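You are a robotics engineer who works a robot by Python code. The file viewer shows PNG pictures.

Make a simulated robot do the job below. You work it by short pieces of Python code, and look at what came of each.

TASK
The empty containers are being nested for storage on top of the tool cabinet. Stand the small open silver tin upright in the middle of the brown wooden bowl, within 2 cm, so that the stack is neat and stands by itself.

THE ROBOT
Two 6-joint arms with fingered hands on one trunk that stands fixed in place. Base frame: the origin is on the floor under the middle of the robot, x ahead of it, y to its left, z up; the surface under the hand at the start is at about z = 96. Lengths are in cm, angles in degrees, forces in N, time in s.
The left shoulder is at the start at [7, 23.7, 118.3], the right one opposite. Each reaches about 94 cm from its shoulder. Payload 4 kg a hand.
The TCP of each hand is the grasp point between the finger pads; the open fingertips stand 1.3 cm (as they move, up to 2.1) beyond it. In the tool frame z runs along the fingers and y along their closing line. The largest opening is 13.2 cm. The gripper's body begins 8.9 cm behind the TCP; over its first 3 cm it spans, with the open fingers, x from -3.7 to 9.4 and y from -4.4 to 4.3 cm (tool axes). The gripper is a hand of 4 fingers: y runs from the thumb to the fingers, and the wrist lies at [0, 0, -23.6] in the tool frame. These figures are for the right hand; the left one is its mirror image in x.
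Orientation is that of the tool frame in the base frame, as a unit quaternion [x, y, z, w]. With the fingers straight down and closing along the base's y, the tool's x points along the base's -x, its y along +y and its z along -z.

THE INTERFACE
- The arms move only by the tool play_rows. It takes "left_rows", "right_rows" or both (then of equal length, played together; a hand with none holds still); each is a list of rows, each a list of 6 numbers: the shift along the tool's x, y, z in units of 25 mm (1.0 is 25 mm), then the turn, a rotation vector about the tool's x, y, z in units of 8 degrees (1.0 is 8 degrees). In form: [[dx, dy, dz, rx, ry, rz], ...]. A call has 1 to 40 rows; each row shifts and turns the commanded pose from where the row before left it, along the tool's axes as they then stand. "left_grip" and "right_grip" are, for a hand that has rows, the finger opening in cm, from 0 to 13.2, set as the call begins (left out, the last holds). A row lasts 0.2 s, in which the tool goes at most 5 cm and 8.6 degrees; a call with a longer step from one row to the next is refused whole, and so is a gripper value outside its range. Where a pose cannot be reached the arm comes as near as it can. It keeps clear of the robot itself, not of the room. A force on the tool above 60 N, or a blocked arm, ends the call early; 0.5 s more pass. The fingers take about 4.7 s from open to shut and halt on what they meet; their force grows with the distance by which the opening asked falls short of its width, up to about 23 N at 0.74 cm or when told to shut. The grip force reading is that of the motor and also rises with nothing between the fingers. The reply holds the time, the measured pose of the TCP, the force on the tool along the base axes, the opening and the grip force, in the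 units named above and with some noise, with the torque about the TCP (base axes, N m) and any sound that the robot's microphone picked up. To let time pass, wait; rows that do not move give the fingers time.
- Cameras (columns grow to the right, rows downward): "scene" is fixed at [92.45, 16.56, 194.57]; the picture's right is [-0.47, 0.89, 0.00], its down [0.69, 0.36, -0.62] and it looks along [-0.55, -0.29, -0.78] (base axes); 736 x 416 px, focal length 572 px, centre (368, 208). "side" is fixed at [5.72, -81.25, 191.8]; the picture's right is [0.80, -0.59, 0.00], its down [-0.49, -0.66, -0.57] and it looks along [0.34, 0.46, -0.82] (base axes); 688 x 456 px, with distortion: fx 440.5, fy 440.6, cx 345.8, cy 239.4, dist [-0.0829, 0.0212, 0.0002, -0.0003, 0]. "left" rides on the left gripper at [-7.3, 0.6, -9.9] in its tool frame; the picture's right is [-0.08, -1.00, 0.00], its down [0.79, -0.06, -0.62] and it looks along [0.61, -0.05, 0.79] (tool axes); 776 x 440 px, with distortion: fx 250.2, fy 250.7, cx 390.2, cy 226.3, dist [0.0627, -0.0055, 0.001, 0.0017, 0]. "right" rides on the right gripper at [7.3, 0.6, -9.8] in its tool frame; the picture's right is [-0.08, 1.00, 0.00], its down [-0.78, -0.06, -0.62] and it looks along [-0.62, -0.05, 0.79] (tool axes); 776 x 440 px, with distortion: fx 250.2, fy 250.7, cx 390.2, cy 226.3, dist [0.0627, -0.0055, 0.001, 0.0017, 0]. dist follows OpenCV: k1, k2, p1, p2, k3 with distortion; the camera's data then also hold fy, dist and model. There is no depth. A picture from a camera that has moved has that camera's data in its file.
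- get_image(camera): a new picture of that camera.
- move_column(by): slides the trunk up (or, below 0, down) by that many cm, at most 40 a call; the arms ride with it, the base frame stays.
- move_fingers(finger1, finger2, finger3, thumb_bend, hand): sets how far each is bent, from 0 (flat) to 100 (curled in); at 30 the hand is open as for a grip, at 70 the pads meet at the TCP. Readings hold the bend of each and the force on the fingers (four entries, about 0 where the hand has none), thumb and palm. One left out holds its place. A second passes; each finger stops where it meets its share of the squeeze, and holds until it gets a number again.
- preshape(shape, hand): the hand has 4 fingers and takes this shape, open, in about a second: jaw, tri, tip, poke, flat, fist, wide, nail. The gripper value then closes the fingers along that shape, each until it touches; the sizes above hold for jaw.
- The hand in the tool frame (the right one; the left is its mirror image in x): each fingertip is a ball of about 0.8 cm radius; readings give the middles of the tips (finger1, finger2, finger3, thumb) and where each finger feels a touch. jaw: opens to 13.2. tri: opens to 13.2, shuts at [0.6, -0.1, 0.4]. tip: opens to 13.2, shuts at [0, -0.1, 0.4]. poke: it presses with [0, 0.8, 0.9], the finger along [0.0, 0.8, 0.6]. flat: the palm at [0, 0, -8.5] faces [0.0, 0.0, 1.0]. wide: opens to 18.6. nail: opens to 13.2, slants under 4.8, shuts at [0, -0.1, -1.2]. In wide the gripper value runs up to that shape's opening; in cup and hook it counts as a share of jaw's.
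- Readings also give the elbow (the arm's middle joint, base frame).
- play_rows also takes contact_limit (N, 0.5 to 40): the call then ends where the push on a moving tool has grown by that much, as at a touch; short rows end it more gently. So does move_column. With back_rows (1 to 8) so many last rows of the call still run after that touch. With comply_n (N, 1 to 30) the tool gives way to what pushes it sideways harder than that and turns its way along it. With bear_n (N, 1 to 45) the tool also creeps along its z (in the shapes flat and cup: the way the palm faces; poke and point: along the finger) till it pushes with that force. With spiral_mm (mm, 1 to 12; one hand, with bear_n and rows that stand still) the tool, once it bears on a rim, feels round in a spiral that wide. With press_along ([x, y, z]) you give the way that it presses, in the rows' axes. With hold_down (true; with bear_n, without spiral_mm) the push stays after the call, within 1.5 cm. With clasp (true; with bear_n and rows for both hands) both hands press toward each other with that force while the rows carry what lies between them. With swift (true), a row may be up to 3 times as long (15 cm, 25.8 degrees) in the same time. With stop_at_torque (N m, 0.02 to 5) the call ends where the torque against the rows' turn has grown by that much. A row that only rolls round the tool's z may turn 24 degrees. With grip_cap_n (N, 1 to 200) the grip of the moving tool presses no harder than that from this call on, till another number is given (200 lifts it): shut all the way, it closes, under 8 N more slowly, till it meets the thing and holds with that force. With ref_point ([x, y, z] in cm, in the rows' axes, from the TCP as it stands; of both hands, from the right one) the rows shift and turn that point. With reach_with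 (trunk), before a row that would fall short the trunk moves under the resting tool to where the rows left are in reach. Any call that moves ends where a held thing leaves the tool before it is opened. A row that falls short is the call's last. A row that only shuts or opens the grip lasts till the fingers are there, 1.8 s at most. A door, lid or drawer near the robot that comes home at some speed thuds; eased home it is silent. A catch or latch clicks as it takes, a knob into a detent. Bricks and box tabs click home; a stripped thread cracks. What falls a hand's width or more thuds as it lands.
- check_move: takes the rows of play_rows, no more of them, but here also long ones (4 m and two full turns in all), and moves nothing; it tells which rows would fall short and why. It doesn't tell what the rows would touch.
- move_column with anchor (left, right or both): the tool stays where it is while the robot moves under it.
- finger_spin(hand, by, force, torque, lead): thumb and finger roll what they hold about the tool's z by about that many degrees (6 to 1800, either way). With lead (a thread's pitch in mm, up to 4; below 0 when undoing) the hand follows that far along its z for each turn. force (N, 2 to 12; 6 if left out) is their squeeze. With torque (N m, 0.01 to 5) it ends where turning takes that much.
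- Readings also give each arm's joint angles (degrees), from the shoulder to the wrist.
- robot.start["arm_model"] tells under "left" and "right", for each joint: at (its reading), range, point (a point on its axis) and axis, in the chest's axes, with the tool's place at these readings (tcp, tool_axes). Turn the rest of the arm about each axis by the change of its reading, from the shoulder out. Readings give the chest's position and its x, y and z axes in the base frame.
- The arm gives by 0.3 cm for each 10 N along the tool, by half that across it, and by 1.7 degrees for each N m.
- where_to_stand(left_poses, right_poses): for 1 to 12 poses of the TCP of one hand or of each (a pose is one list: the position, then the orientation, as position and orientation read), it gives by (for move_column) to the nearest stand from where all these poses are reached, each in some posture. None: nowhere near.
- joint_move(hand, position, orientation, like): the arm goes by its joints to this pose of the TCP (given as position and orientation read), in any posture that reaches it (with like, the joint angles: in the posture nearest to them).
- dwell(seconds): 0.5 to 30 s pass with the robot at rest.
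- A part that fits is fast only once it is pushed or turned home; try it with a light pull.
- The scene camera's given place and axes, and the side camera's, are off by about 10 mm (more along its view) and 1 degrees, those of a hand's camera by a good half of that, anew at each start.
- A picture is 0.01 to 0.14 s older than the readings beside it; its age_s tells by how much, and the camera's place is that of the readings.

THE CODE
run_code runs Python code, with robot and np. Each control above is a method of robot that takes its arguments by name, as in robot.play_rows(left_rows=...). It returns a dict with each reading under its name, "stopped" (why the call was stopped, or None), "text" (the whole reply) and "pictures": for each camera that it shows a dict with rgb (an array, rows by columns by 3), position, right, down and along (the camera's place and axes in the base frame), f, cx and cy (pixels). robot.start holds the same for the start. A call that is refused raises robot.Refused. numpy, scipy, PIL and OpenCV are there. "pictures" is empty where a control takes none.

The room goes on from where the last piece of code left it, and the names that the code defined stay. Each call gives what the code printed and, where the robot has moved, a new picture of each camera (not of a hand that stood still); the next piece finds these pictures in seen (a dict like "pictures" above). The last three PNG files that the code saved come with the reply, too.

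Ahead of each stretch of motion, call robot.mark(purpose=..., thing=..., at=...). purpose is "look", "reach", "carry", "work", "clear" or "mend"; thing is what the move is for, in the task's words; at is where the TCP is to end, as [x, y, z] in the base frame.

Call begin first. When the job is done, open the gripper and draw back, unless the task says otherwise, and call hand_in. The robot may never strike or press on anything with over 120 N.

Request:
begin()

```text
The code runs in /workdir/runs/start0.
time: 0.0
left_position: [43.48, 37.07, 113.07]
left_orientation: [0.0, 1.0, 0.0, -0.001]
left_contact_force: [0.6, -0.6, 0.5]
left_torque: [-0.01, -0.03, -0.03]
left_gripper_width: 13.18
left_grip_force: 0.1
left_shape: jaw
left_bend: [30.0, 30.0, 30.0, 30.0]
left_finger forces: [0.0, 0.0, 0.0, 0.0, 0.0, 0.1]
left_fingertips: [[-2.33, 7.42, 0.52], [0.01, 7.36, 0.55], [2.31, 7.42, 0.43], [-0.05, -7.64, 0.42]]
left_joint angles: [-3.1, 146.7, 0.0, 114.9, -36.7, 66.4, -75.4]
left_elbow: [11.67, 43.49, 148.13]
right_position: [38.98, -48.48, 119.59]
right_orientation: [0.0, 1.0, 0.0, 0.0]
right_contact_force: [0.7, -0.2, -0.6]
right_torque: [-0.05, 0.05, 0.0]
right_gripper_width: 13.21
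right_grip_force: 0.0
right_shape: jaw
right_bend: [30.0, 30.0, 30.0, 30.0]
right_finger forces: [0.0, 0.1, 0.0, 0.0, 0.0, 0.0]
right_fingertips: [[2.28, 7.43, 0.48], [0.04, 7.34, 0.44], [-2.27, 7.46, 0.44], [0.07, -7.5, 0.36]]
right_joint angles: [13.7, 123.8, 0.0, 105.2, -54.2, 94.9, 102.6]
right_elbow: [5.35, -53.26, 138.27]
trunk travel left (down, up): [-66.6, 27.4]
chest position: [0.04, 0.01, 118.23]
chest axes: [[1.0, 0.0003, -0.0002], [-0.0003, 1.0, 0.0], [0.0002, 0.0, 1.0]]
at 0 s; pictures: scene, right, left, side
```

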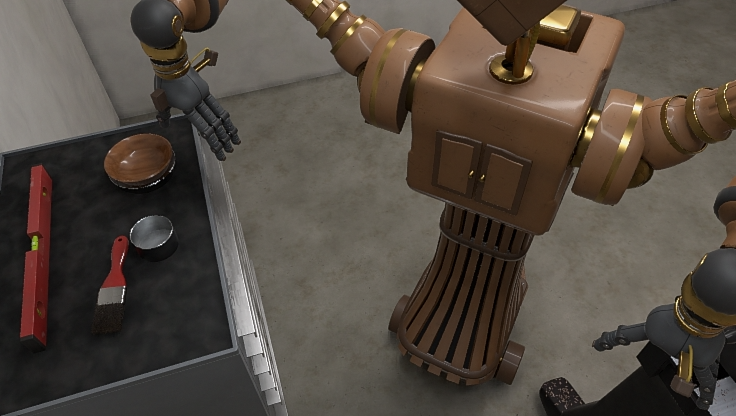

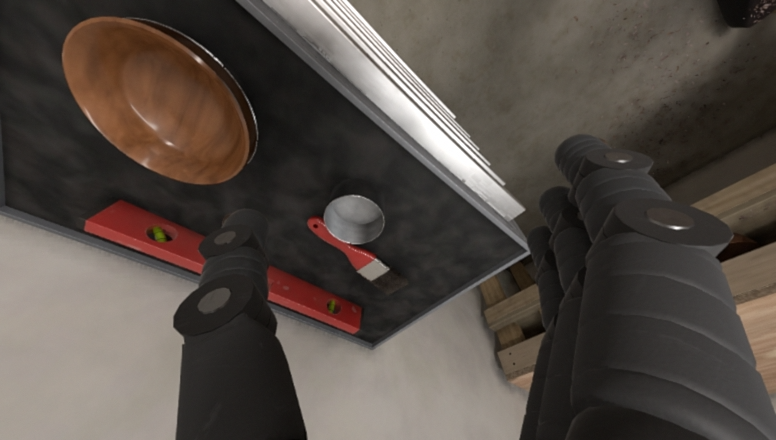

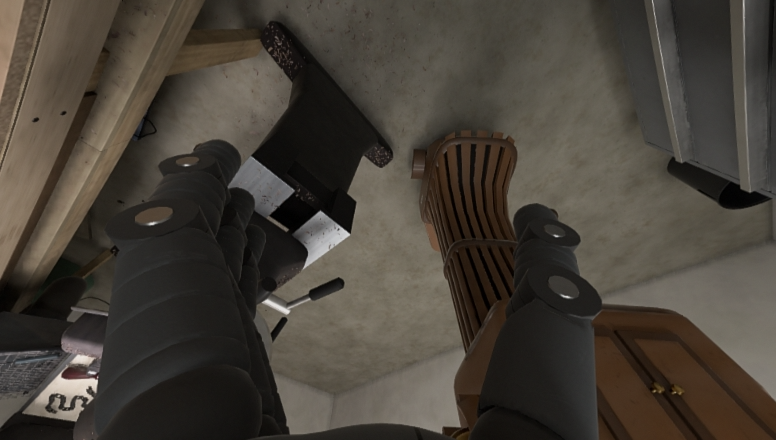

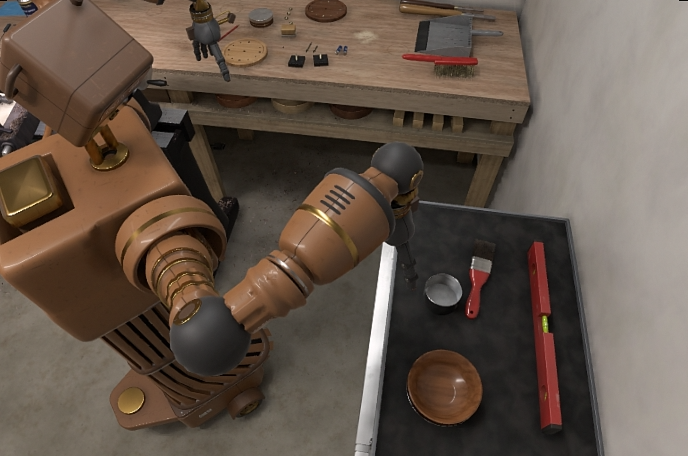

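```python
from PIL import Image
import cv2
P=robot.start['pictures']
for k,v in P.items():
    print(k,{a:(b if a!='rgb' else b.shape) for a,b in v.items()})
def crop(pic,x0,y0,x1,y1,s,name):
    im=Image.fromarray(pic['rgb'][y0:y1,x0:x1]).resize(((x1-x0)*s,(y1-y0)*s),Image.BICUBIC); im.save(name)
crop(P['scene'],85,120,205,280,6,'a.png')
crop(P['side'],390,255,510,440,6,'b.png')
crop(P['right'],40,0,420,270,3,'c.png')
print(robot.start['arm_model'])
```

```text
scene {'position': array([ 92.45,  16.56, 194.57]), 'right': array([-0.4651,  0.8853,  0.    ]), 'down': array([ 0.6942,  0.3647, -0.6205]), 'along': array([-0.5493, -0.2886, -0.7842]), 'f': 571.5, 'cx': 368.0, 'cy': 208.0, 'age_s': 0.087, 'rgb': (416, 736, 3)}
right {'position': array([ 31.65, -47.94, 129.45]), 'right': array([ 0.0756,  0.9971, -0.0016]), 'down': array([ 0.7858, -0.0585,  0.6158]), 'along': array([ 0.6139, -0.0479, -0.7879]), 'f': 250.2, 'cx': 390.2, 'cy': 226.3, 'fy': 250.7, 'dist': array([ 0.0627, -0.0055,  0.001 ,  0.0017,  0.    ]), 'model': 'radial', 'age_s': 0.045, 'rgb': (440, 776, 3)}
left {'position': array([ 50.85,  37.67, 122.81]), 'right': array([ 7.74e-02, -9.97e-01,  4.00e-04]), 'down': array([-0.7848, -0.0606,  0.6169]), 'along': array([-0.615 , -0.048 , -0.7871]), 'f': 250.2, 'cx': 390.2, 'cy': 226.3, 'fy': 250.7, 'dist': array([ 0.0627, -0.0055,  0.001 ,  0.0017,  0.    ]), 'model': 'radial', 'age_s': 0.045, 'rgb': (440, 776, 3)}
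side {'position': array([  5.72, -81.25, 191.8 ]), 'right': array([ 0.8042, -0.5944,  0.    ]), 'down': array([-0.4883, -0.6606, -0.5703]), 'along': array([ 0.339 ,  0.4586, -0.8214]), 'f': 440.5, 'cx': 345.8, 'cy': 239.4, 'fy': 440.6, 'dist': array([-0.0829,  0.0212,  0.0002, -0.0003,  0.    ]), 'model': 'radial', 'age_s': 0.066, 'rgb': (456, 688, 3)}
{'left': {'at': [-3.07, 146.67, 0.0, 114.88, -36.73, 66.42, -75.42], 'range': [[-66.0, 170.0], [-23.0, 147.0], [0.0, 0.0], [2.0, 144.0], [-164.0, 164.0], [-115.0, 115.0], [-172.0, 172.0]], 'point': [[6.97, 16.38, 0.03], [6.97, 23.67, 0.03], [7.45, 29.58, 9.0], [11.69, 43.36, 29.76], [22.83, 42.4, 27.7], [43.44, 37.03, 18.42], [43.44, 37.03, 12.92]], 'axis': [[0.0, -1.0, 0.0], [0.9986, 0.0, -0.0533], [0.0, 0.0, 0.0], [-0.0293, 0.8355, -0.5486], [-0.8872, 0.2311, 0.3993], [0.2519, 0.9678, -0.0005], [-0.0007, 0.0007, 1.0]], 'slides': [False, False, False, False, False, False, False], 'tcp': [43.45, 37.01, -5.22], 'tool_axes': [[-1.0, 0.0001, -0.0007], [0.0001, 1.0, -0.0007], [0.0007, -0.0007, -1.0]]}, 'right': {'at': [13.72, 123.8, 0.0, 105.24, -54.15, 94.95, 102.64], 'range': [[-66.0, 170.0], [-23.0, 147.0], [0.0, 0.0], [2.0, 144.0], [-164.0, 164.0], [-115.0, 115.0], [-172.0, 172.0]], 'point': [[6.97, -16.38, 0.03], [6.97, -23.67, 0.03], [5.55, -32.6, 5.84], [5.28, -53.45, 20.14], [16.3, -53.57, 22.91], [38.88, -48.5, 24.93], [38.88, -48.5, 19.43]], 'axis': [[0.0, -1.0, 0.0], [-0.9714, 0.0, -0.2374], [0.0, 0.0, 0.0], [-0.1972, 0.5563, 0.8072], [0.972, 0.2184, 0.087], [-0.2192, 0.9757, -0.0005], [0.0009, -0.0003, -1.0]], 'slides': [False, False, False, False, False, False, False], 'tcp': [38.9, -48.51, 1.3], 'tool_axes': [[-1.0, -0.0004, -0.0009], [-0.0004, 1.0, -0.0003], [0.0009, -0.0003, -1.0]]}}
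at 0 s; pictures: a.png, b.png, c.png
```

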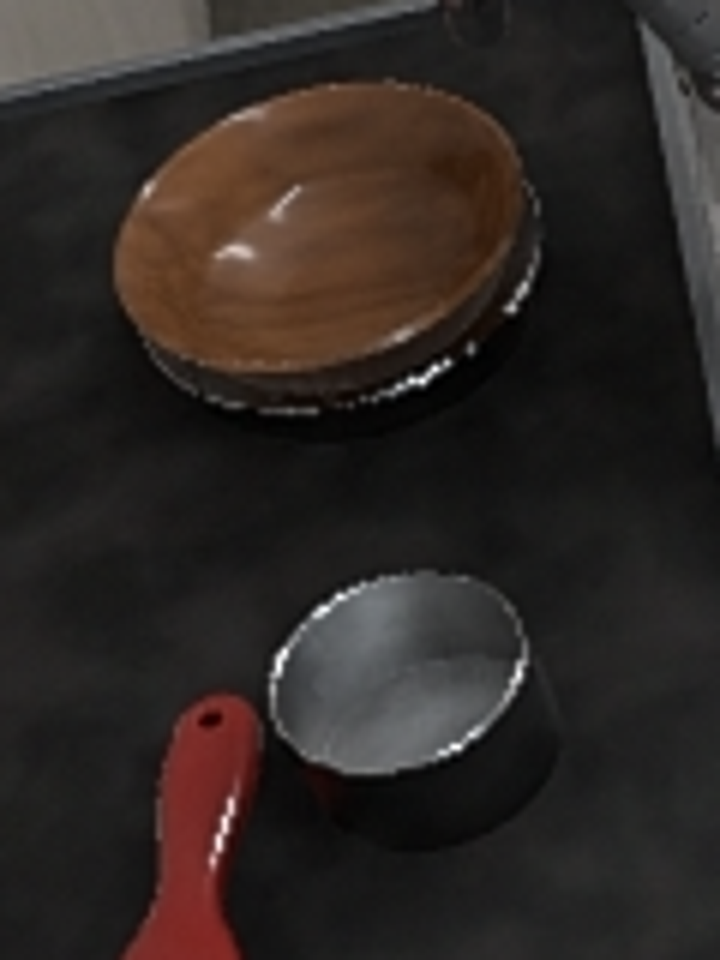

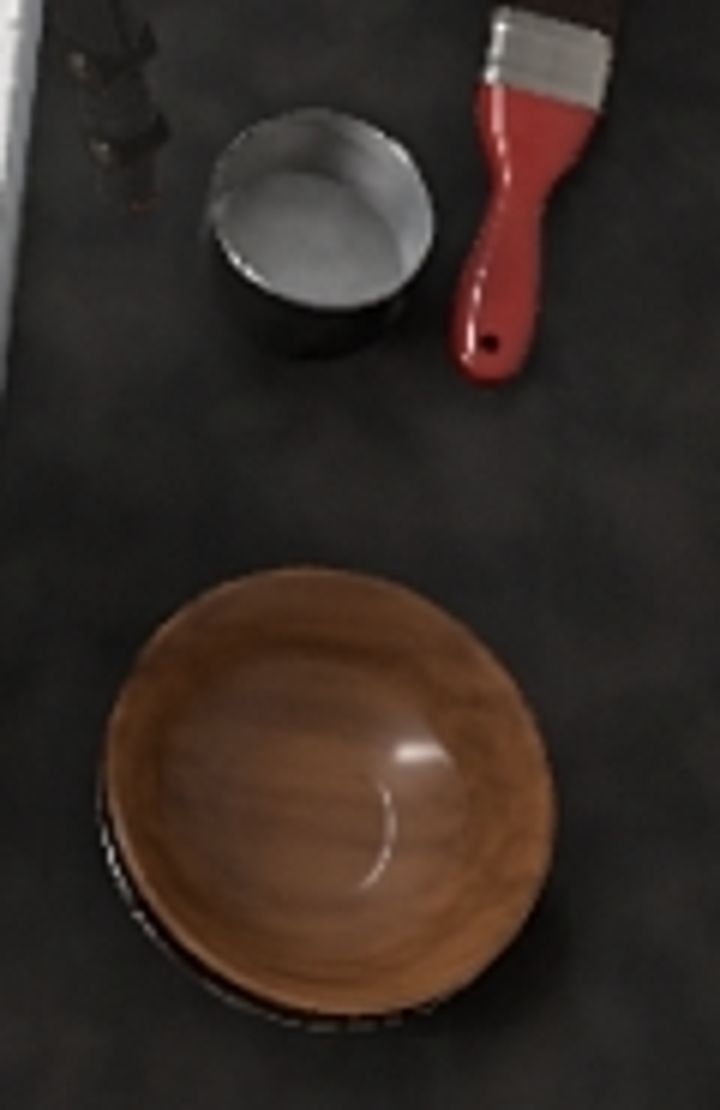

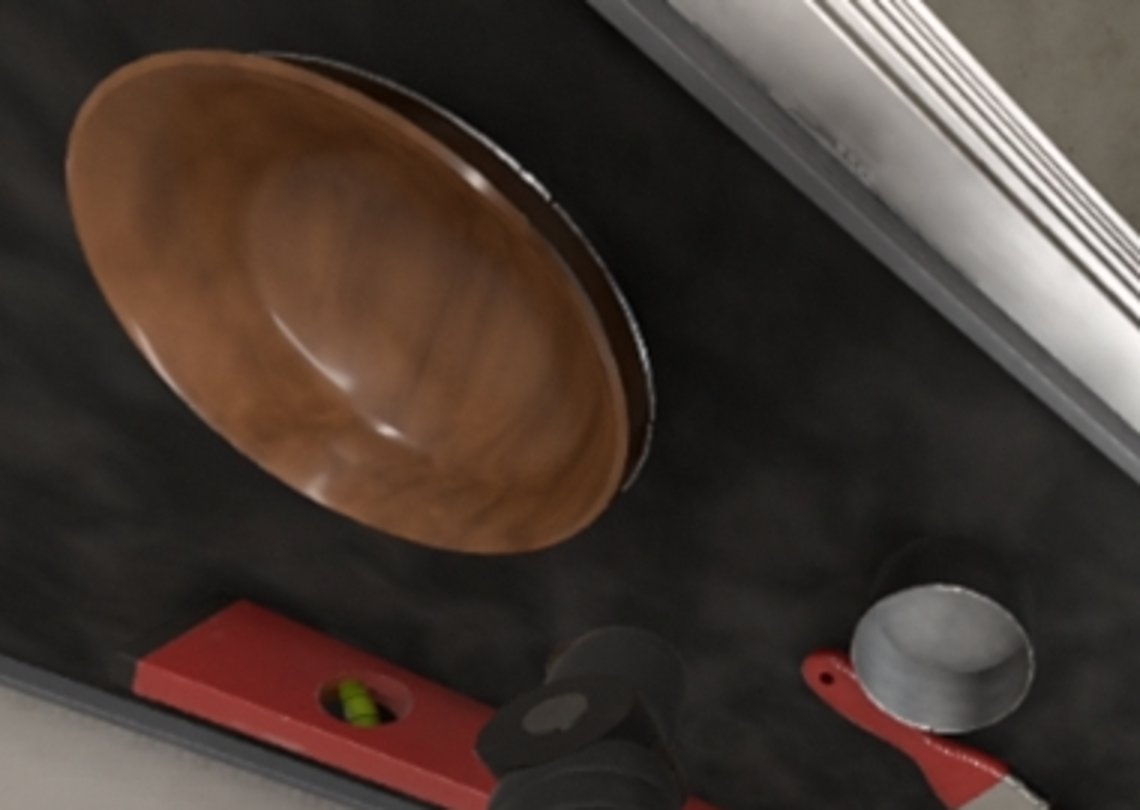

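```python
from scipy.optimize import least_squares
from scipy.spatial.transform import Rotation as R
def KD(p):
    K=np.array([[p['f'],0,p['cx']],[0,p.get('fy',p['f']),p['cy']],[0,0,1.]])
    return K,np.array(p.get('dist',np.zeros(5)),float)
def ray(p,uv):
    K,D=KD(p)
    n=cv2.undistortPoints(np.array(uv,float).reshape(-1,1,2),K,D).reshape(-1,2)
    d=n[:,:1]*p['right']+n[:,1:]*p['down']+p['along']
    return d/np.linalg.norm(d,axis=1)[:,None]
def onz(p,uv,z):
    d=ray(p,uv); return p['position']+d*((z-p['position'][2])/d[:,2])[:,None]
def proj(p,X):
    K,D=KD(p); X=np.array(X,float).reshape(-1,3)-p['position']
    C=np.stack([X@p['right'],X@p['down'],X@p['along']],1)
    return cv2.projectPoints(C,np.zeros(3),np.zeros(3),K,D)[0].reshape(-1,2)
def un(pts,x0,y0,s): return (np.array(pts,float)+0.5)/s-0.5+[x0,y0]
tin={'scene':un([(271,693),(290,640),(330,603),(380,580),(430,572),(480,581),(515,611),(528,655),(510,701),(460,746),(400,768),(350,773),(300,755),(278,725)],85,120,6),
'side':un([(210,205),(222,155),(260,122),(320,108),(375,125),(415,162),(435,215),(420,268),(385,298),(335,309),(280,297),(235,260)],390,255,6),
'right':un([(851,652),(865,615),(895,594),(940,585),(985,596),(1020,626),(1034,665),(1022,701),(990,724),(945,733),(900,722),(866,690)],40,0,3)}
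bowl={'scene':un([(114,265),(130,210),(175,158),(240,112),(310,88),(380,82),(450,94),(500,128),(523,185),(510,245),(470,298),(410,338),(340,365),(260,374),(190,362),(135,320)],85,120,6),
'side':un([(106,765),(122,695),(165,630),(230,582),(310,566),(390,582),(465,628),(525,710),(555,810),(540,890),(495,960),(430,1003),(350,1016),(270,998),(190,945),(130,860)],390,255,6),
'right':un([(67,175),(80,110),(125,65),(200,49),(280,62),(380,103),(480,170),(560,255),(610,345),(629,440),(612,500),(565,540),(500,553),(420,543),(320,503),(220,432),(135,340),(85,250)],40,0,3)}
def circ(pts):
    A=np.c_[2*pts[:,:2],np.ones(len(pts))]; b=(pts[:,:2]**2).sum(1)
    s=np.linalg.lstsq(A,b,rcond=None)[0]; r=np.sqrt(s[2]+s[0]**2+s[1]**2)
    return s[0],s[1],r,np.std(np.linalg.norm(pts[:,:2]-s[:2],axis=1))
for nm,o in (('tin',tin),('bowl',bowl)):
    for z in (98,100,101,102,103,104,106):
        print(nm,z,[ (k,np.round(circ(onz(P[k],o[k],z)),2).tolist()) for k in o])
    def res(x):
        return np.concatenate([np.linalg.norm(onz(P[k],o[k],x[2])[:,:2]-x[:2],axis=1)-x[3] for k in o])
    s=least_squares(res,[40,-55,100,5]); print(s.x,np.std(s.fun))
def cropg(pic,x0,y0,x1,y1,s,name,g=0.5):
    a=(255*(pic['rgb'][y0:y1,x0:x1]/255.)**g).astype(np.uint8)
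    Image.fromarray(a).resize(((x1-x0)*s,(y1-y0)*s),Image.BICUBIC).save(name)
cropg(P['scene'],85,120,205,280,6,'a.png')
cropg(P['side'],390,255,510,440,6,'b.png')
cropg(P['right'],290,160,420,300,7,'c.png')
```

```text
tin 98 [('scene', [51.34, -56.17, 4.32, 0.04]), ('side', [54.73, -54.62, 4.54, 0.04]), ('right', [54.71, -55.41, 4.75, 0.06])]
tin 100 [('scene', [52.2, -54.66, 4.23, 0.04]), ('side', [53.69, -55.19, 4.45, 0.04]), ('right', [53.25, -54.93, 4.45, 0.05])]
tin 101 [('scene', [52.62, -53.91, 4.19, 0.04]), ('side', [53.17, -55.48, 4.4, 0.04]), ('right', [52.51, -54.7, 4.3, 0.05])]
tin 102 [('scene', [53.05, -53.16, 4.15, 0.04]), ('side', [52.64, -55.76, 4.35, 0.04]), ('right', [51.78, -54.46, 4.15, 0.05])]
tin 103 [('scene', [53.47, -52.4, 4.1, 0.04]), ('side', [52.12, -56.04, 4.3, 0.04]), ('right', [51.05, -54.22, 4.0, 0.05])]
tin 104 [('scene', [53.9, -51.65, 4.06, 0.04]), ('side', [51.6, -56.33, 4.25, 0.04]), ('right', [50.31, -53.98, 3.84, 0.05])]
tin 106 [('scene', [54.75, -50.14, 3.97, 0.04]), ('side', [50.55, -56.9, 4.16, 0.04]), ('right', [48.85, -53.51, 3.54, 0.04])]
[ 52.88148243 -54.80767201 100.46806498   4.34655241] 0.43622453926752197
bowl 98 [('scene', [36.16, -73.22, 7.69, 0.08]), ('side', [38.97, -71.78, 7.95, 0.07]), ('right', [38.37, -74.22, 8.58, 0.04])]
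bowl 100 [('scene', [37.32, -71.36, 7.53, 0.07]), ('side', [38.26, -71.98, 7.78, 0.07]), ('right', [37.94, -72.55, 8.03, 0.03])]
bowl 101 [('scene', [37.91, -70.43, 7.45, 0.07]), ('side', [37.91, -72.08, 7.69, 0.07]), ('right', [37.73, -71.72, 7.76, 0.03])]
bowl 102 [('scene', [38.49, -69.5, 7.38, 0.07]), ('side', [37.55, -72.18, 7.61, 0.07]), ('right', [37.51, -70.88, 7.49, 0.03])]
bowl 103 [('scene', [39.07, -68.57, 7.3, 0.07]), ('side', [37.2, -72.28, 7.52, 0.07]), ('right', [37.3, -70.04, 7.21, 0.03])]
bowl 104 [('scene', [39.66, -67.64, 7.22, 0.07]), ('side', [36.85, -72.39, 7.44, 0.07]), ('right', [37.08, -69.21, 6.94, 0.03])]
bowl 106 [('scene', [40.82, -65.78, 7.06, 0.07]), ('side', [36.14, -72.59, 7.27, 0.07]), ('right', [36.66, -67.54, 6.4, 0.03])]
[ 37.83756682 -71.76980184 100.39593683   7.74268598] 0.4451130132440355
at 0 s; pictures: a.png, b.png, c.png
```

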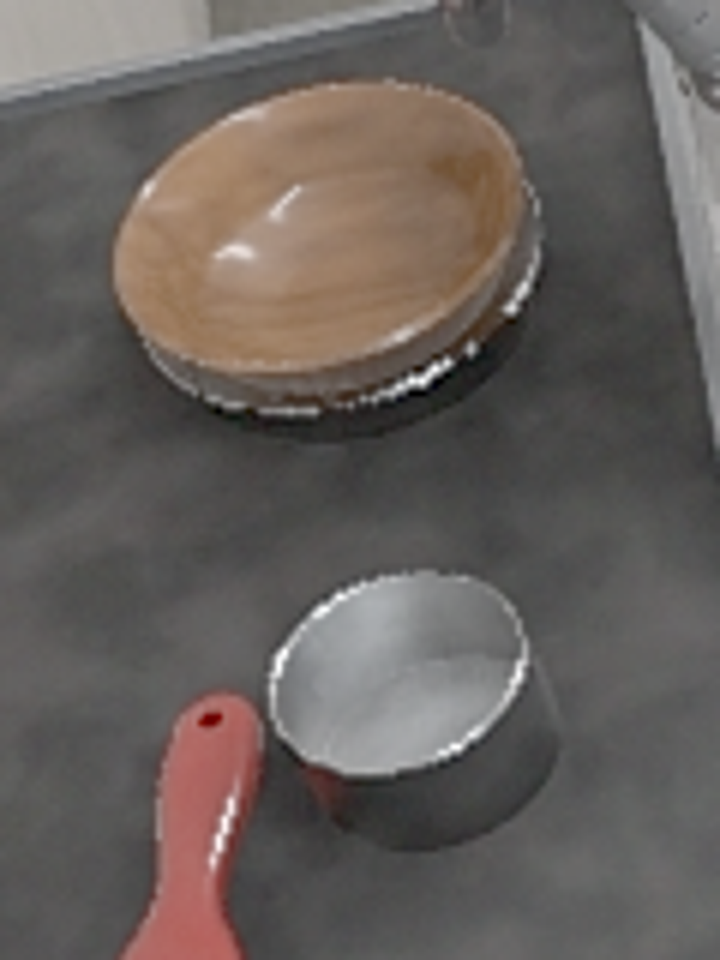

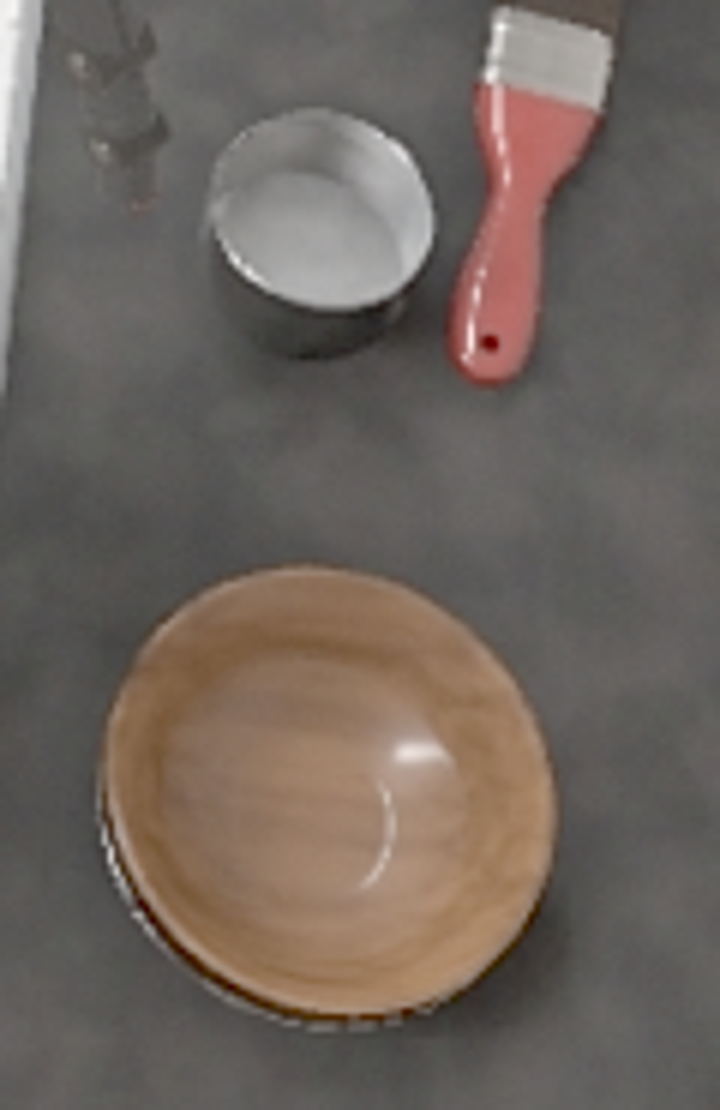

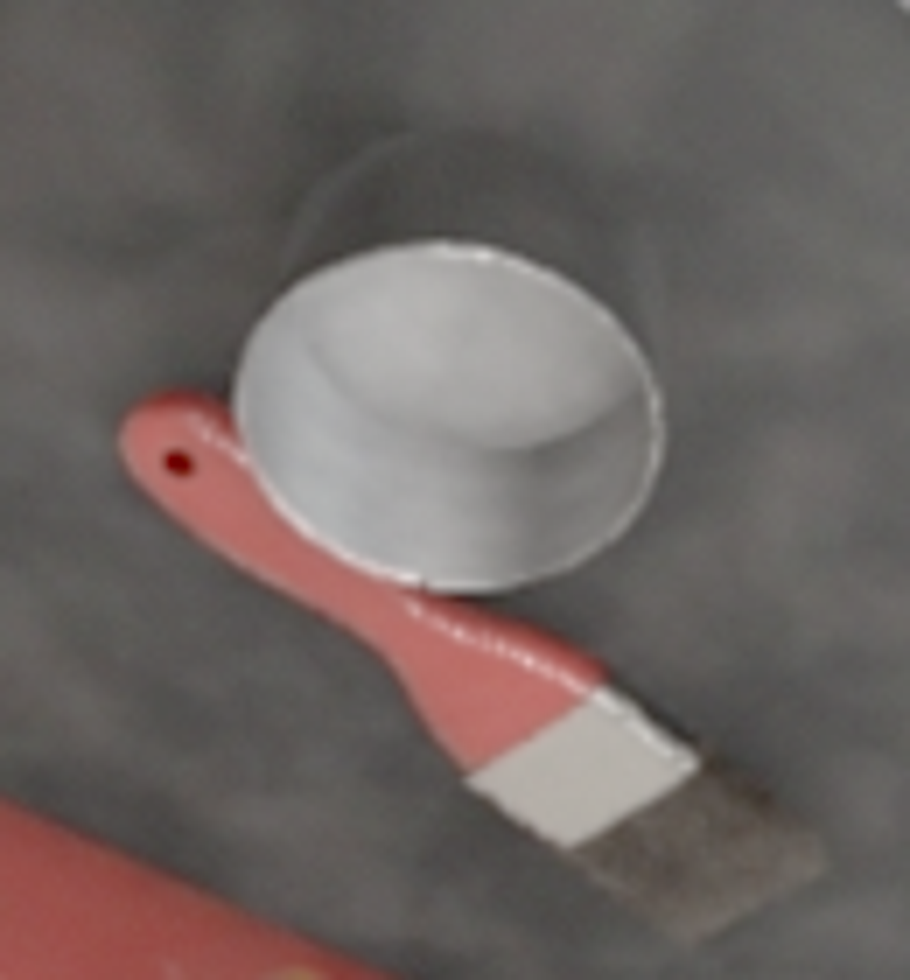

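```python
tinbot={'scene':un([(340,826),(380,846),(420,850),(470,840),(520,808),(550,772)],85,120,6),
        'side':un([(262,345),(300,357),(345,354),(385,333)],390,255,6)}
tinfloor={'right':un([(310,345),(345,395),(400,430),(470,448),(540,447),(600,420),(635,390)],290,160,7),
          'side':un([(235,195),(270,176),(310,172),(355,188),(388,222),(401,265)],390,255,6)}
pan={'right':un([(260,53),(330,63),(420,100),(500,155),(560,207),(620,295),(652,390),(645,450),(625,488)],40,0,3),
     'scene':un([(145,345),(180,382),(230,405),(300,411),(370,399),(430,374),(475,345),(520,295),(538,240),(530,190)],85,120,6),
     'side':un([(101,810),(112,860),(145,925),(200,980),(270,1018),(330,1029),(400,1021)],390,255,6)}
hole={'scene':un([(209,718)],85,120,6),'side':un([(488,343)],390,255,6),'right':un([(179,463)],290,160,7)}
f1={'side':un([(484,82)],390,255,6),'right':un([(607,687)],290,160,7)}
f2={'side':un([(603,110)],390,255,6),'right':un([(467,780)],290,160,7)}
def adj(p,d):
    q=dict(p); Rr=R.from_rotvec(np.radians(d[3:]))
    q['position']=p['position']+d[:3]
    for a in('right','down','along'): q[a]=Rr.apply(p[a])
    return q
cams=['scene','side','right']
def res(x,ret=False):
    Q={k:adj(P[k],x[6*i:6*i+6]) for i,k in enumerate(cams)}
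    if ret: return Q
    y=x[18:]
    r=[x[:12]/np.tile([.7,.7,.7,.6,.6,.6],2),x[12:18]/np.array([.4,.4,.4,.35,.35,.35])]
    def c(o,cx,cy,z,rr,s=0.08):
        for k in o: r.append((np.linalg.norm(onz(Q[k],o[k],z)[:,:2]-[cx,cy],axis=1)-rr)/s)
    c(tin,*y[0:4]); c(bowl,*y[4:8]); c(pan,*y[8:12])
    c(tinbot,y[0],y[1],y[12],y[3],.15); c(tinfloor,y[0],y[1],y[12]+.2,y[3]-.2,.15)
    for j,o in enumerate((hole,f1,f2)):
        for k in o: r.append((proj(Q[k],y[13+3*j:16+3*j])-o[k]).ravel()/0.5)
    r.append([(y[12]-96)/0.7])
    return np.concatenate(r)
x0=np.r_[np.zeros(18),52.9,-54.8,100.5,4.3,37.8,-71.8,100.5,7.7,37.8,-71.8,98,7.7,96,55,-62,97,62,-55,97,64,-58,97]
s=least_squares(res,x0); print(np.round(s.x[:18],2)); y=s.x[18:]; print(np.round(y,2),np.std(s.fun))
print(np.round(np.sqrt(np.diag(np.linalg.inv(s.jac.T@s.jac)))[18:],2))
Q=res(s.x,True)
def overlay(p,circs,x0,y0,x1,y1,s,name,g=0.7):
    a=(255*(p['rgb'][y0:y1,x0:x1]/255.)**g).astype(np.uint8)
    im=np.array(Image.fromarray(a).resize(((x1-x0)*s,(y1-y0)*s),Image.BICUBIC))
    t=np.linspace(0,2*np.pi,48,endpoint=False)
    for (cx,cy,z,r),col in circs:
        uv=proj(p,np.c_[cx+r*np.cos(t),cy+r*np.sin(t),z+0*t])
        for u in (uv-[x0,y0]+.5)*s-.5: cv2.circle(im,(int(round(u[0])),int(round(u[1]))),2,col,-1)
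    Image.fromarray(im).save(name)
cs=[(y[0:4],(255,0,0)),((y[0],y[1],y[12],y[3]),(0,255,0)),(y[4:8],(255,0,0)),(y[8:12],(0,255,255)),((y[4],y[5],97,4.6),(0,0,255))]
overlay(Q['scene'],cs,85,120,205,280,6,'a.png');overlay(Q['side'],cs,390,255,510,440,6,'b.png');overlay(Q['right'],cs,40,0,420,270,3,'c.png')
```

```text
[-0.12  0.58  0.74 -0.61 -0.24 -0.19  0.6   0.91 -0.86 -0.43  0.34  0.69
 -0.16 -0.49 -0.08  0.24 -0.03 -0.35]
[ 52.16 -55.11 101.13   4.26  37.31 -71.62 101.42   7.57  37.3  -71.68
  99.24   7.55  96.37  55.22 -62.38  97.5   63.78 -53.55  96.9   66.48
 -57.6   97.39] 0.6497098052762039
[0.36 0.36 0.38 0.03 0.37 0.39 0.39 0.04 0.37 0.39 0.4  0.05 0.4  0.38
 0.39 0.42 0.47 0.38 0.51 0.47 0.39 0.49]
at 0 s; pictures: a.png, b.png, c.png
```

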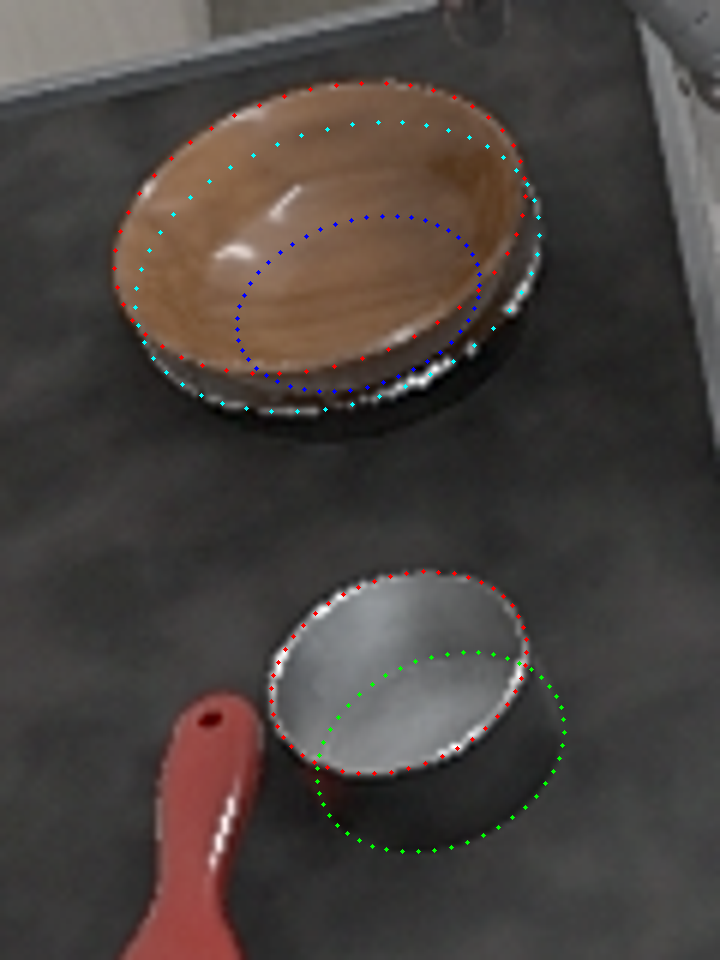

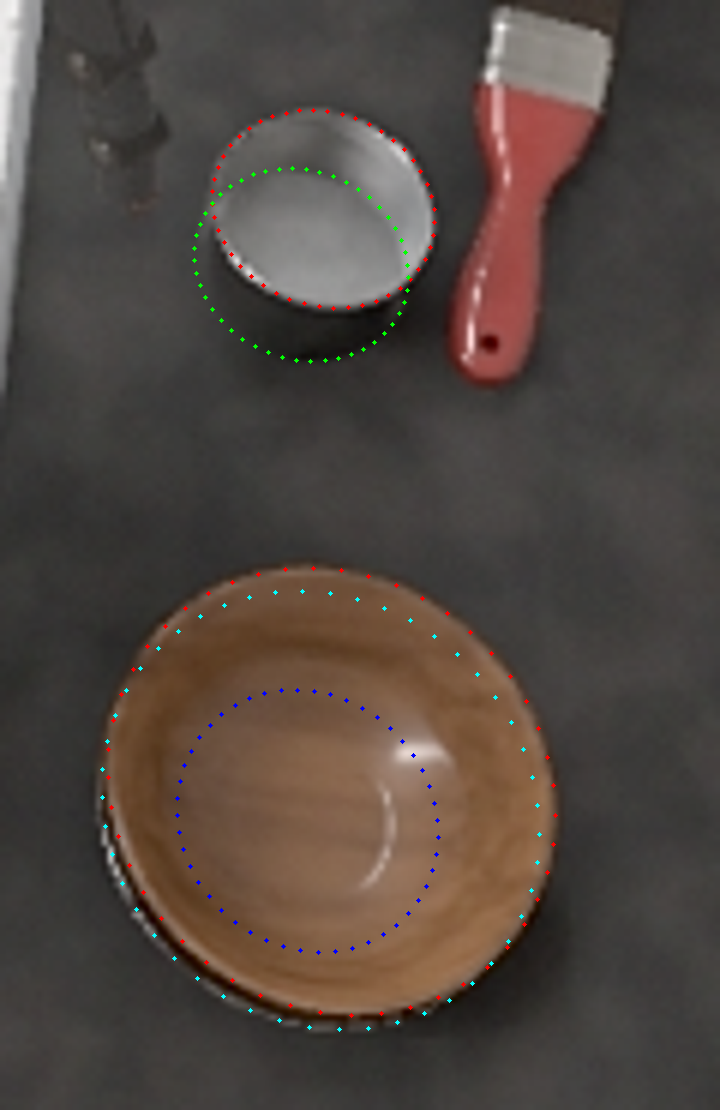

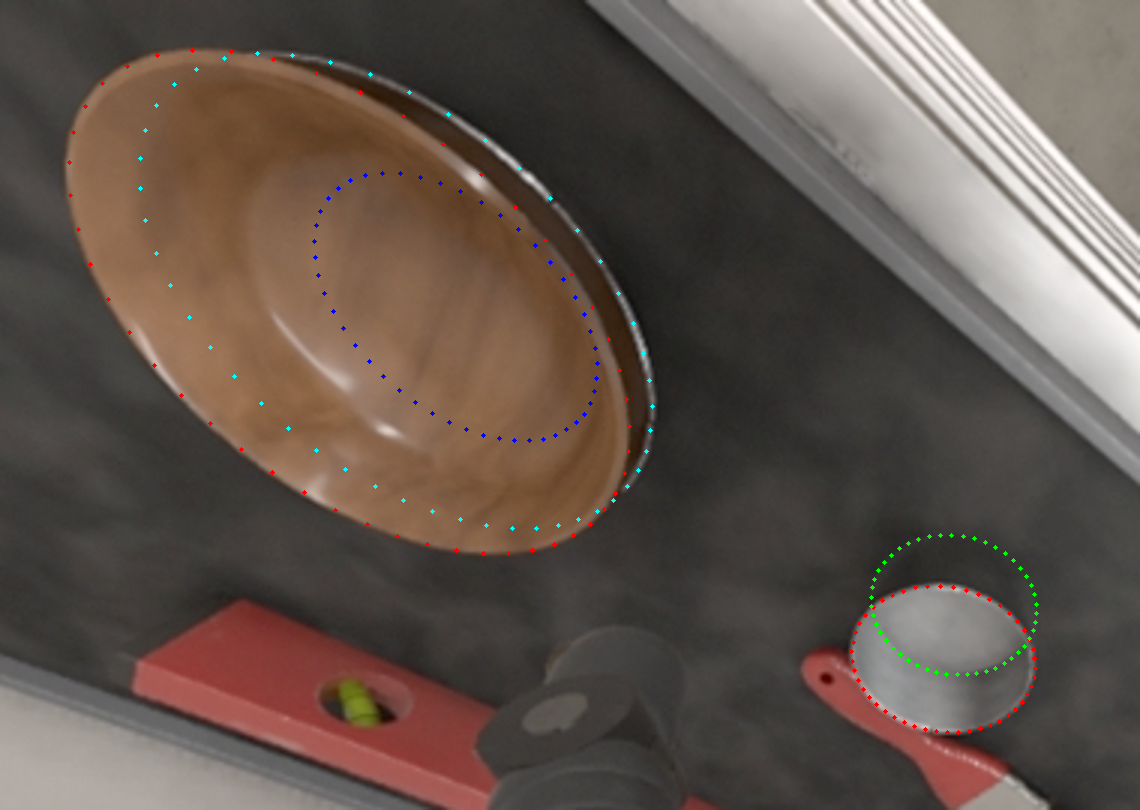

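```python
from scipy.spatial.transform import Slerp
def yawR(a): return R.from_euler('z',a,degrees=True)*R.from_quat([0,1,0,0])
def mkrows(p0,R0,poses):
    rows=[]
    for p,Rr in poses:
        rows.append(np.r_[R0.inv().apply(np.array(p)-p0)/2.5,np.degrees((R0.inv()*Rr).as_rotvec())/8].tolist()); p0=np.array(p,float);R0=Rr
    return rows
def ease(n):
    t=np.arange(1,n+1)/n; return t*t*(3-2*t)
def bez(cp,t):
    cp=[np.array(c,float) for c in cp]
    while len(cp)>1: cp=[a*(1-t)+b*t for a,b in zip(cp,cp[1:])]
    return cp[0]
def path(cp,R0,R1,n):
    sl=Slerp([0,1],R.concatenate([R0,R1]))
    return mkrows(np.array(cp[0],float),R0,[(bez(cp,t),sl(t)) for t in ease(n)])
def show(r):
    print('\n'.join(l for l in r['text'].split('\n') if not l.startswith('left')))
p0=np.array(robot.start['right_position']);R0=R.from_quat(robot.start['right_orientation'])
RG=yawR(-30)
hov=np.array([52.2,-55.1,106.5])
rows=path([p0,[50,-54,116],hov],R0,RG,11)
chk=rows+mkrows(hov,RG,[([52.2,-55.1,100.5],RG),([52.2,-55.1,109],RG),([37.3,-71.6,109],RG),([37.3,-71.6,101],RG),([37.3,-71.6,116],RG)])
c=robot.check_move(right_rows=chk); print(c['text'])
```

```text
right hand would fall short: row 14, 15, 16 (row 14: the arm can't take that pose from this posture; short by 4.6 cm and 0.0 degrees; another posture of the arm reaches the last pose; with reach_with the robot looks for a place from which the rows are in reach)
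right fingertips at the last pose, as now bent (base frame): [[39.0, -64.1, 115.5], [41.0, -65.2, 115.5], [42.9, -66.4, 115.5], [33.5, -78.1, 115.6]]
at 0 s; pictures: scene, side
```

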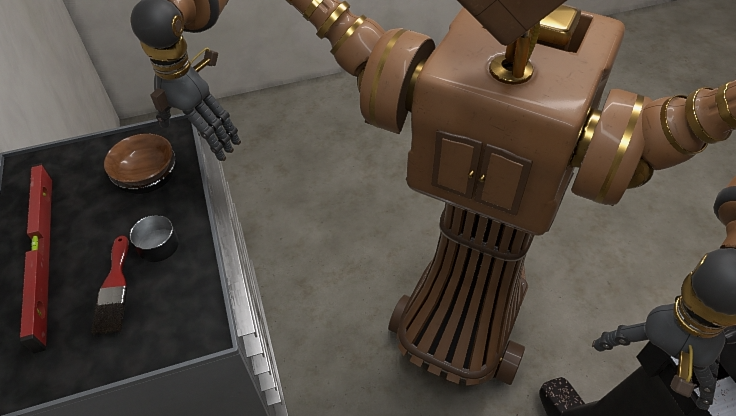

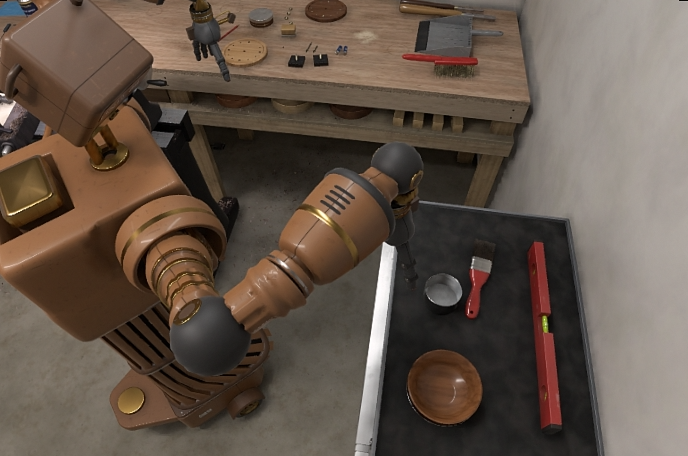

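```python
M=robot.start['arm_model']['right']
chest=np.array([0.04,0.01,118.23])
def fk(q,dz=0):
    p=np.array(M['tcp']);Rr=R.from_matrix(np.array(M['tool_axes']).T)
    for j in range(6,-1,-1):
        ax=np.array(M['axis'][j]);
        if not ax.any(): continue
        T=R.from_rotvec(ax/np.linalg.norm(ax)*np.radians(q[j]-M['at'][j])); c=np.array(M['point'][j])
        p=T.apply(p-c)+c;Rr=T*Rr
    return p+chest+[0,0,dz],Rr
def ik(p,Rr,q0,dz=0):
    idx=[0,1,3,4,5,6]
    def f(x):
        q=np.zeros(7);q[idx]=x;a,b=fk(q,dz)
        return np.r_[a-p,np.degrees((b*Rr.inv()).as_rotvec())]
    s=least_squares(f,np.array(q0)[idx],method='lm');q=np.zeros(7);q[idx]=s.x
    return q,np.linalg.norm(s.fun)
def trace(wps,q,dz=0,n=5):
    for (a,Ra),(b,Rb) in zip(wps,wps[1:]):
        sl=Slerp([0,1],R.concatenate([Ra,Rb]))
        for t in np.arange(1,n+1)/n:
            p=np.array(a)*(1-t)+np.array(b)*t
            q,e=ik(p,sl(t),q,dz); print(np.round(p,1),np.round(q,1),round(e,2))
        print()
trace([(p0,R0),(hov,RG),([52.2,-55.1,100.5],RG),([52.2,-55.1,109],RG),([37.3,-71.6,109],RG),([37.3,-71.6,101],RG),([37.3,-71.6,116],RG)],M['at'],n=4)
print(M['range'])
```

```text
[ 42.3 -50.1 116.3] [  5.6 124.4   0.  101.5 -55.2  89.1 107. ] 0.0
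[ 45.6 -51.8 113. ] [ -3.4 126.3   0.   96.8 -54.2  82.6 110.5] 0.0
[ 48.9 -53.4 109.8] [-13.2 129.2   0.   90.9 -50.9  76.3 113.2] 0.0
[ 52.2 -55.1 106.5] [-23.5 132.6   0.   83.7 -45.6  70.9 115.1] 0.0

[ 52.2 -55.1 105. ] [-24.5 131.9   0.   84.5 -46.4  69.2 115.6] 0.0
[ 52.2 -55.1 103.5] [-25.6 131.2   0.   85.2 -47.2  67.6 116.1] 0.0
[ 52.2 -55.1 102. ] [-26.9 130.7   0.   85.8 -47.8  65.9 116.5] 0.0
[ 52.2 -55.1 100.5] [-28.3 130.2   0.   86.3 -48.3  64.2 116.8] 0.0

[ 52.2 -55.1 102.6] [-26.4 130.9   0.   85.6 -47.6  66.6 116.4] 0.0
[ 52.2 -55.1 104.8] [-24.7 131.8   0.   84.6 -46.6  69.  115.7] 0.0
[ 52.2 -55.1 106.9] [-23.2 132.8   0.   83.5 -45.4  71.3 115. ] 0.0
[ 52.2 -55.1 109. ] [-22.  133.9   0.   82.1 -44.2  73.6 114.1] 0.0

[ 48.5 -59.2 109. ] [-14.2 124.1   0.   83.3 -54.7  79.7 114.3] 0.0
[ 44.8 -63.4 109. ] [ -4.1 113.2   0.   82.9 -66.5  88.8 113.5] 0.0
[ 41.  -67.5 109. ] [ 13.   98.3   0.   81.  -83.9 104.1 110.8] 0.0
[ 37.3 -71.6 109. ] [ 25.2  90.    0.   73.5 -97.6 114.7 101.9] 1.48

[ 37.3 -71.6 107. ] [ 22.   90.    0.   73.  -96.7 111.8 101.7] 2.18
[ 37.3 -71.6 105. ] [ 18.7  90.    0.   72.5 -95.7 108.8 101.6] 2.77
[ 37.3 -71.6 103. ] [ 15.2  90.    0.   72.1 -94.7 105.7 101.5] 3.27
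[ 37.3 -71.6 101. ] [ 11.7  90.    0.   71.7 -93.6 102.4 101.4] 3.67

[ 37.3 -71.6 104.8] [ 18.2  90.    0.   72.4 -95.6 108.4 101.6] 2.84
[ 37.3 -71.6 108.5] [ 24.4  90.    0.   73.4 -97.3 113.9 101.8] 1.66
[ 37.3 -71.6 112.2] [ 30.2  90.    0.   74.5 -98.8 119.  102.2] 0.16
[ 37.3 -71.6 116. ] [  56.9   74.     0.    71.1 -128.3  138.1   92.2] 0.0

[[-66.0, 170.0], [-23.0, 147.0], [0.0, 0.0], [2.0, 144.0], [-164.0, 164.0], [-115.0, 115.0], [-172.0, 172.0]]
at 0 s; pictures: none, as the robot has not moved
```

```python
rng=np.array(M['range'])
def evalp(RG,dz,verbose=False,lift=107.5,out=110):
    q=np.array(M['at']);worst=0;marg=999;qs=[]
    wps=[(p0+[0,0,dz],R0),(hov,RG),([52.2,-55.1,100.7],RG),([52.2,-55.1,lift],RG),([37.3,-71.6,lift],RG),([37.3,-71.6,101.3],RG),([37.3,-71.6,out],RG)]
    for (a,Ra),(b,Rb) in zip(wps,wps[1:]):
        sl=Slerp([0,1],R.concatenate([Ra,Rb]))
        for t in (0.33,0.66,1):
            q,e=ik(np.array(a)*(1-t)+np.array(b)*t,sl(t),q,dz);worst=max(worst,e)
            m=np.minimum(q-rng[:,0],rng[:,1]-q);m[2]=999;marg=min(marg,m.min())
        qs.append(np.round(q))
    return round(worst,2),round(marg,1),qs
for dz in (0,-5,-10,-15,-20,-25):
    for tilt in (0,5,10,15,20):
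        Rt=R.from_euler('y',tilt,degrees=True)*yawR(0)
        w,m,qs=evalp(Rt,dz)
        print(dz,tilt,w,m,qs[1],qs[4],qs[5])
q=RG.as_quat().tolist()
print(robot.where_to_stand(right_poses=[[52.2,-55.1,100.5]+q,[52.2,-55.1,108]+q,[37.3,-71.6,108]+q,[37.3,-71.6,101]+q])['text'])
```

```text
0 0 3.62 -1.0 [-28. 130.   0.  86. -48.  64.  87.] [ 12.  90.   0.  72. -94. 103.  71.] [ 27.  90.   0.  74. -98. 116.  72.]
0 5 1.92 -12.8 [-33. 134.   0.  82. -43.  68.  84.] [ 11.  90.   0.  73. -95. 106.  73.] [  37.   81.    0.   74. -112.  128.   69.]
0 10 0.22 -22.9 [-37. 138.   0.  77. -39.  73.  81.] [ 10.  90.   0.  74. -96. 110.  73.] [  48.   72.    0.   70. -131.  138.   61.]
0 15 0.0 4.8 [-42. 141.   0.  72. -35.  78.  78.] [-11. 105.   0.  71. -77.  98.  72.] [-10. 113.   0.  67. -70. 104.  68.]
0 20 0.0 2.6 [-47. 143.   0.  66. -33.  83.  76.] [-22. 112.   0.  68. -69.  96.  69.] [-18. 118.   0.  63. -66. 104.  65.]
-5 0 2.4 -4.3 [-24. 132.   0.  84. -46.  70.  85.] [ 21.  90.   0.  73. -96. 111.  72.] [ 16. 103.   0.  72. -82. 109.  72.]
-5 5 0.76 -27.1 [-29. 136.   0.  80. -42.  74.  82.] [ 20.  90.   0.  74. -97. 114.  73.] [  60.   70.    0.   69. -139.  142.   57.]
-5 10 0.0 5.4 [-33. 139.   0.  75. -38.  78.  80.] [  2. 102.   0.  73. -83. 105.  72.] [ -4. 115.   0.  65. -69. 106.  67.]
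-5 15 0.0 3.1 [-38. 142.   0.  70. -35.  83.  77.] [-10. 110.   0.  69. -73. 102.  70.] [-12. 119.   0.  62. -66. 106.  64.]
-5 20 0.0 1.1 [-43. 144.   0.  64. -33.  89.  75.] [-19. 115.   0.  66. -67. 101.  67.] [-18. 122.   0.  58. -63. 108.  62.]
-10 0 0.57 -30.7 [-21. 135.   0.  81. -43.  75.  83.] [ 29.  90.   0.  74. -98. 118.  72.] [  73.   66.    0.   66. -152.  146.   49.]
-10 5 0.0 5.2 [-26. 138.   0.  76. -39.  80.  81.] [ 10. 103.   0.  72. -83. 108.  72.] [ -1. 118.   0.  62. -66. 106.  65.]
-10 10 0.0 2.9 [-31. 141.   0.  71. -36.  84.  78.] [ -2. 110.   0.  69. -74. 105.  70.] [ -8. 122.   0.  59. -63. 108.  62.]
-10 15 0.0 1.0 [-35. 143.   0.  66. -34.  89.  76.] [-10. 115.   0.  66. -69. 104.  67.] [-14. 124.   0.  55. -61. 110.  60.]
-10 20 0.0 -0.8 [-40. 145.   0.  61. -32.  95.  74.] [-18. 119.   0.  62. -65. 105.  65.] [-20. 127.   0.  51. -60. 112.  57.]
-15 0 0.0 4.3 [-20. 138.   0.  76. -40.  81.  81.] [ 13. 107.   0.  71. -78. 108.  71.] [  0. 122.   0.  58. -62. 107.  62.]
-15 5 0.0 2.2 [-24. 141.   0.  71. -37.  86.  78.] [  3. 112.   0.  67. -72. 106.  68.] [ -6. 125.   0.  54. -60. 109.  59.]
-15 10 0.0 0.3 [-29. 143.   0.  66. -35.  90.  76.] [ -5. 117.   0.  64. -68. 106.  66.] [-13. 127.   0.  49. -58. 111.  56.]
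-15 15 0.0 -1.4 [-34. 145.   0.  61. -33.  96.  74.] [-12. 120.   0.  60. -64. 107.  63.] [-19. 130.   0.  45. -57. 114.  53.]
-15 20 0.0 -2.9 [-39. 147.   0.  55. -32. 101.  72.] [-19. 123.   0.  56. -62. 109.  61.] [-25. 131.   0.  40. -57. 117.  50.]
-20 0 0.0 0.9 [-19. 141.   0.  70. -36.  87.  78.] [  5. 117.   0.  64. -68. 106.  66.] [ -7. 129.   0.  46. -55. 110.  55.]
-20 5 0.0 -0.9 [-24. 144.   0.  65. -34.  92.  75.] [ -2. 120.   0.  60. -64. 107.  63.] [-14. 131.   0.  41. -54. 113.  52.]
-20 10 0.0 -2.5 [-29. 146.   0.  60. -33.  97.  73.] [ -9. 123.   0.  57. -62. 109.  61.] [-20. 133.   0.  35. -54. 117.  48.]
-20 15 0.0 -5.4 [-34. 148.   0.  54. -31. 103.  71.] [-15. 126.   0.  53. -60. 111.  58.] [-27. 135.   0.  28. -54. 120.  43.]
-20 20 0.0 -10.2 [-39. 149.   0.  48. -31. 108.  69.] [-21. 128.   0.  48. -59. 113.  55.] [-37. 136.   0.  17. -54. 125.  36.]
-25 0 0.0 -2.4 [-20. 145.   0.  62. -33.  93.  74.] [ -2. 124.   0.  55. -60. 107.  60.] [-19. 135.   0.  26. -49. 117.  45.]
-25 5 0.19 -9.1 [-25. 147.   0.  56. -31.  99.  72.] [ -8. 127.   0.  51. -58. 110.  58.] [-32. 137.   0.  10. -47. 124.  36.]
-25 10 0.97 -11.1 [-30. 148.   0.  50. -31. 105.  70.] [-14. 129.   0.  46. -57. 112.  55.] [-34. 138.   0.  10. -50. 126.  34.]
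-25 15 1.68 -14.4 [-35. 150.   0.  43. -30. 111.  67.] [-20. 131.   0.  42. -56. 115.  51.] [-36. 138.   0.  10. -53. 128.  33.]
-25 20 2.34 -18.3 [-41. 151.   0.  35. -30. 117.  64.] [-63. 135.   0. -16. -46. 133.  21.] [-38. 139.   0.  10. -56. 130.  31.]
by: -20.0
at 0 s; pictures: scene, side
```

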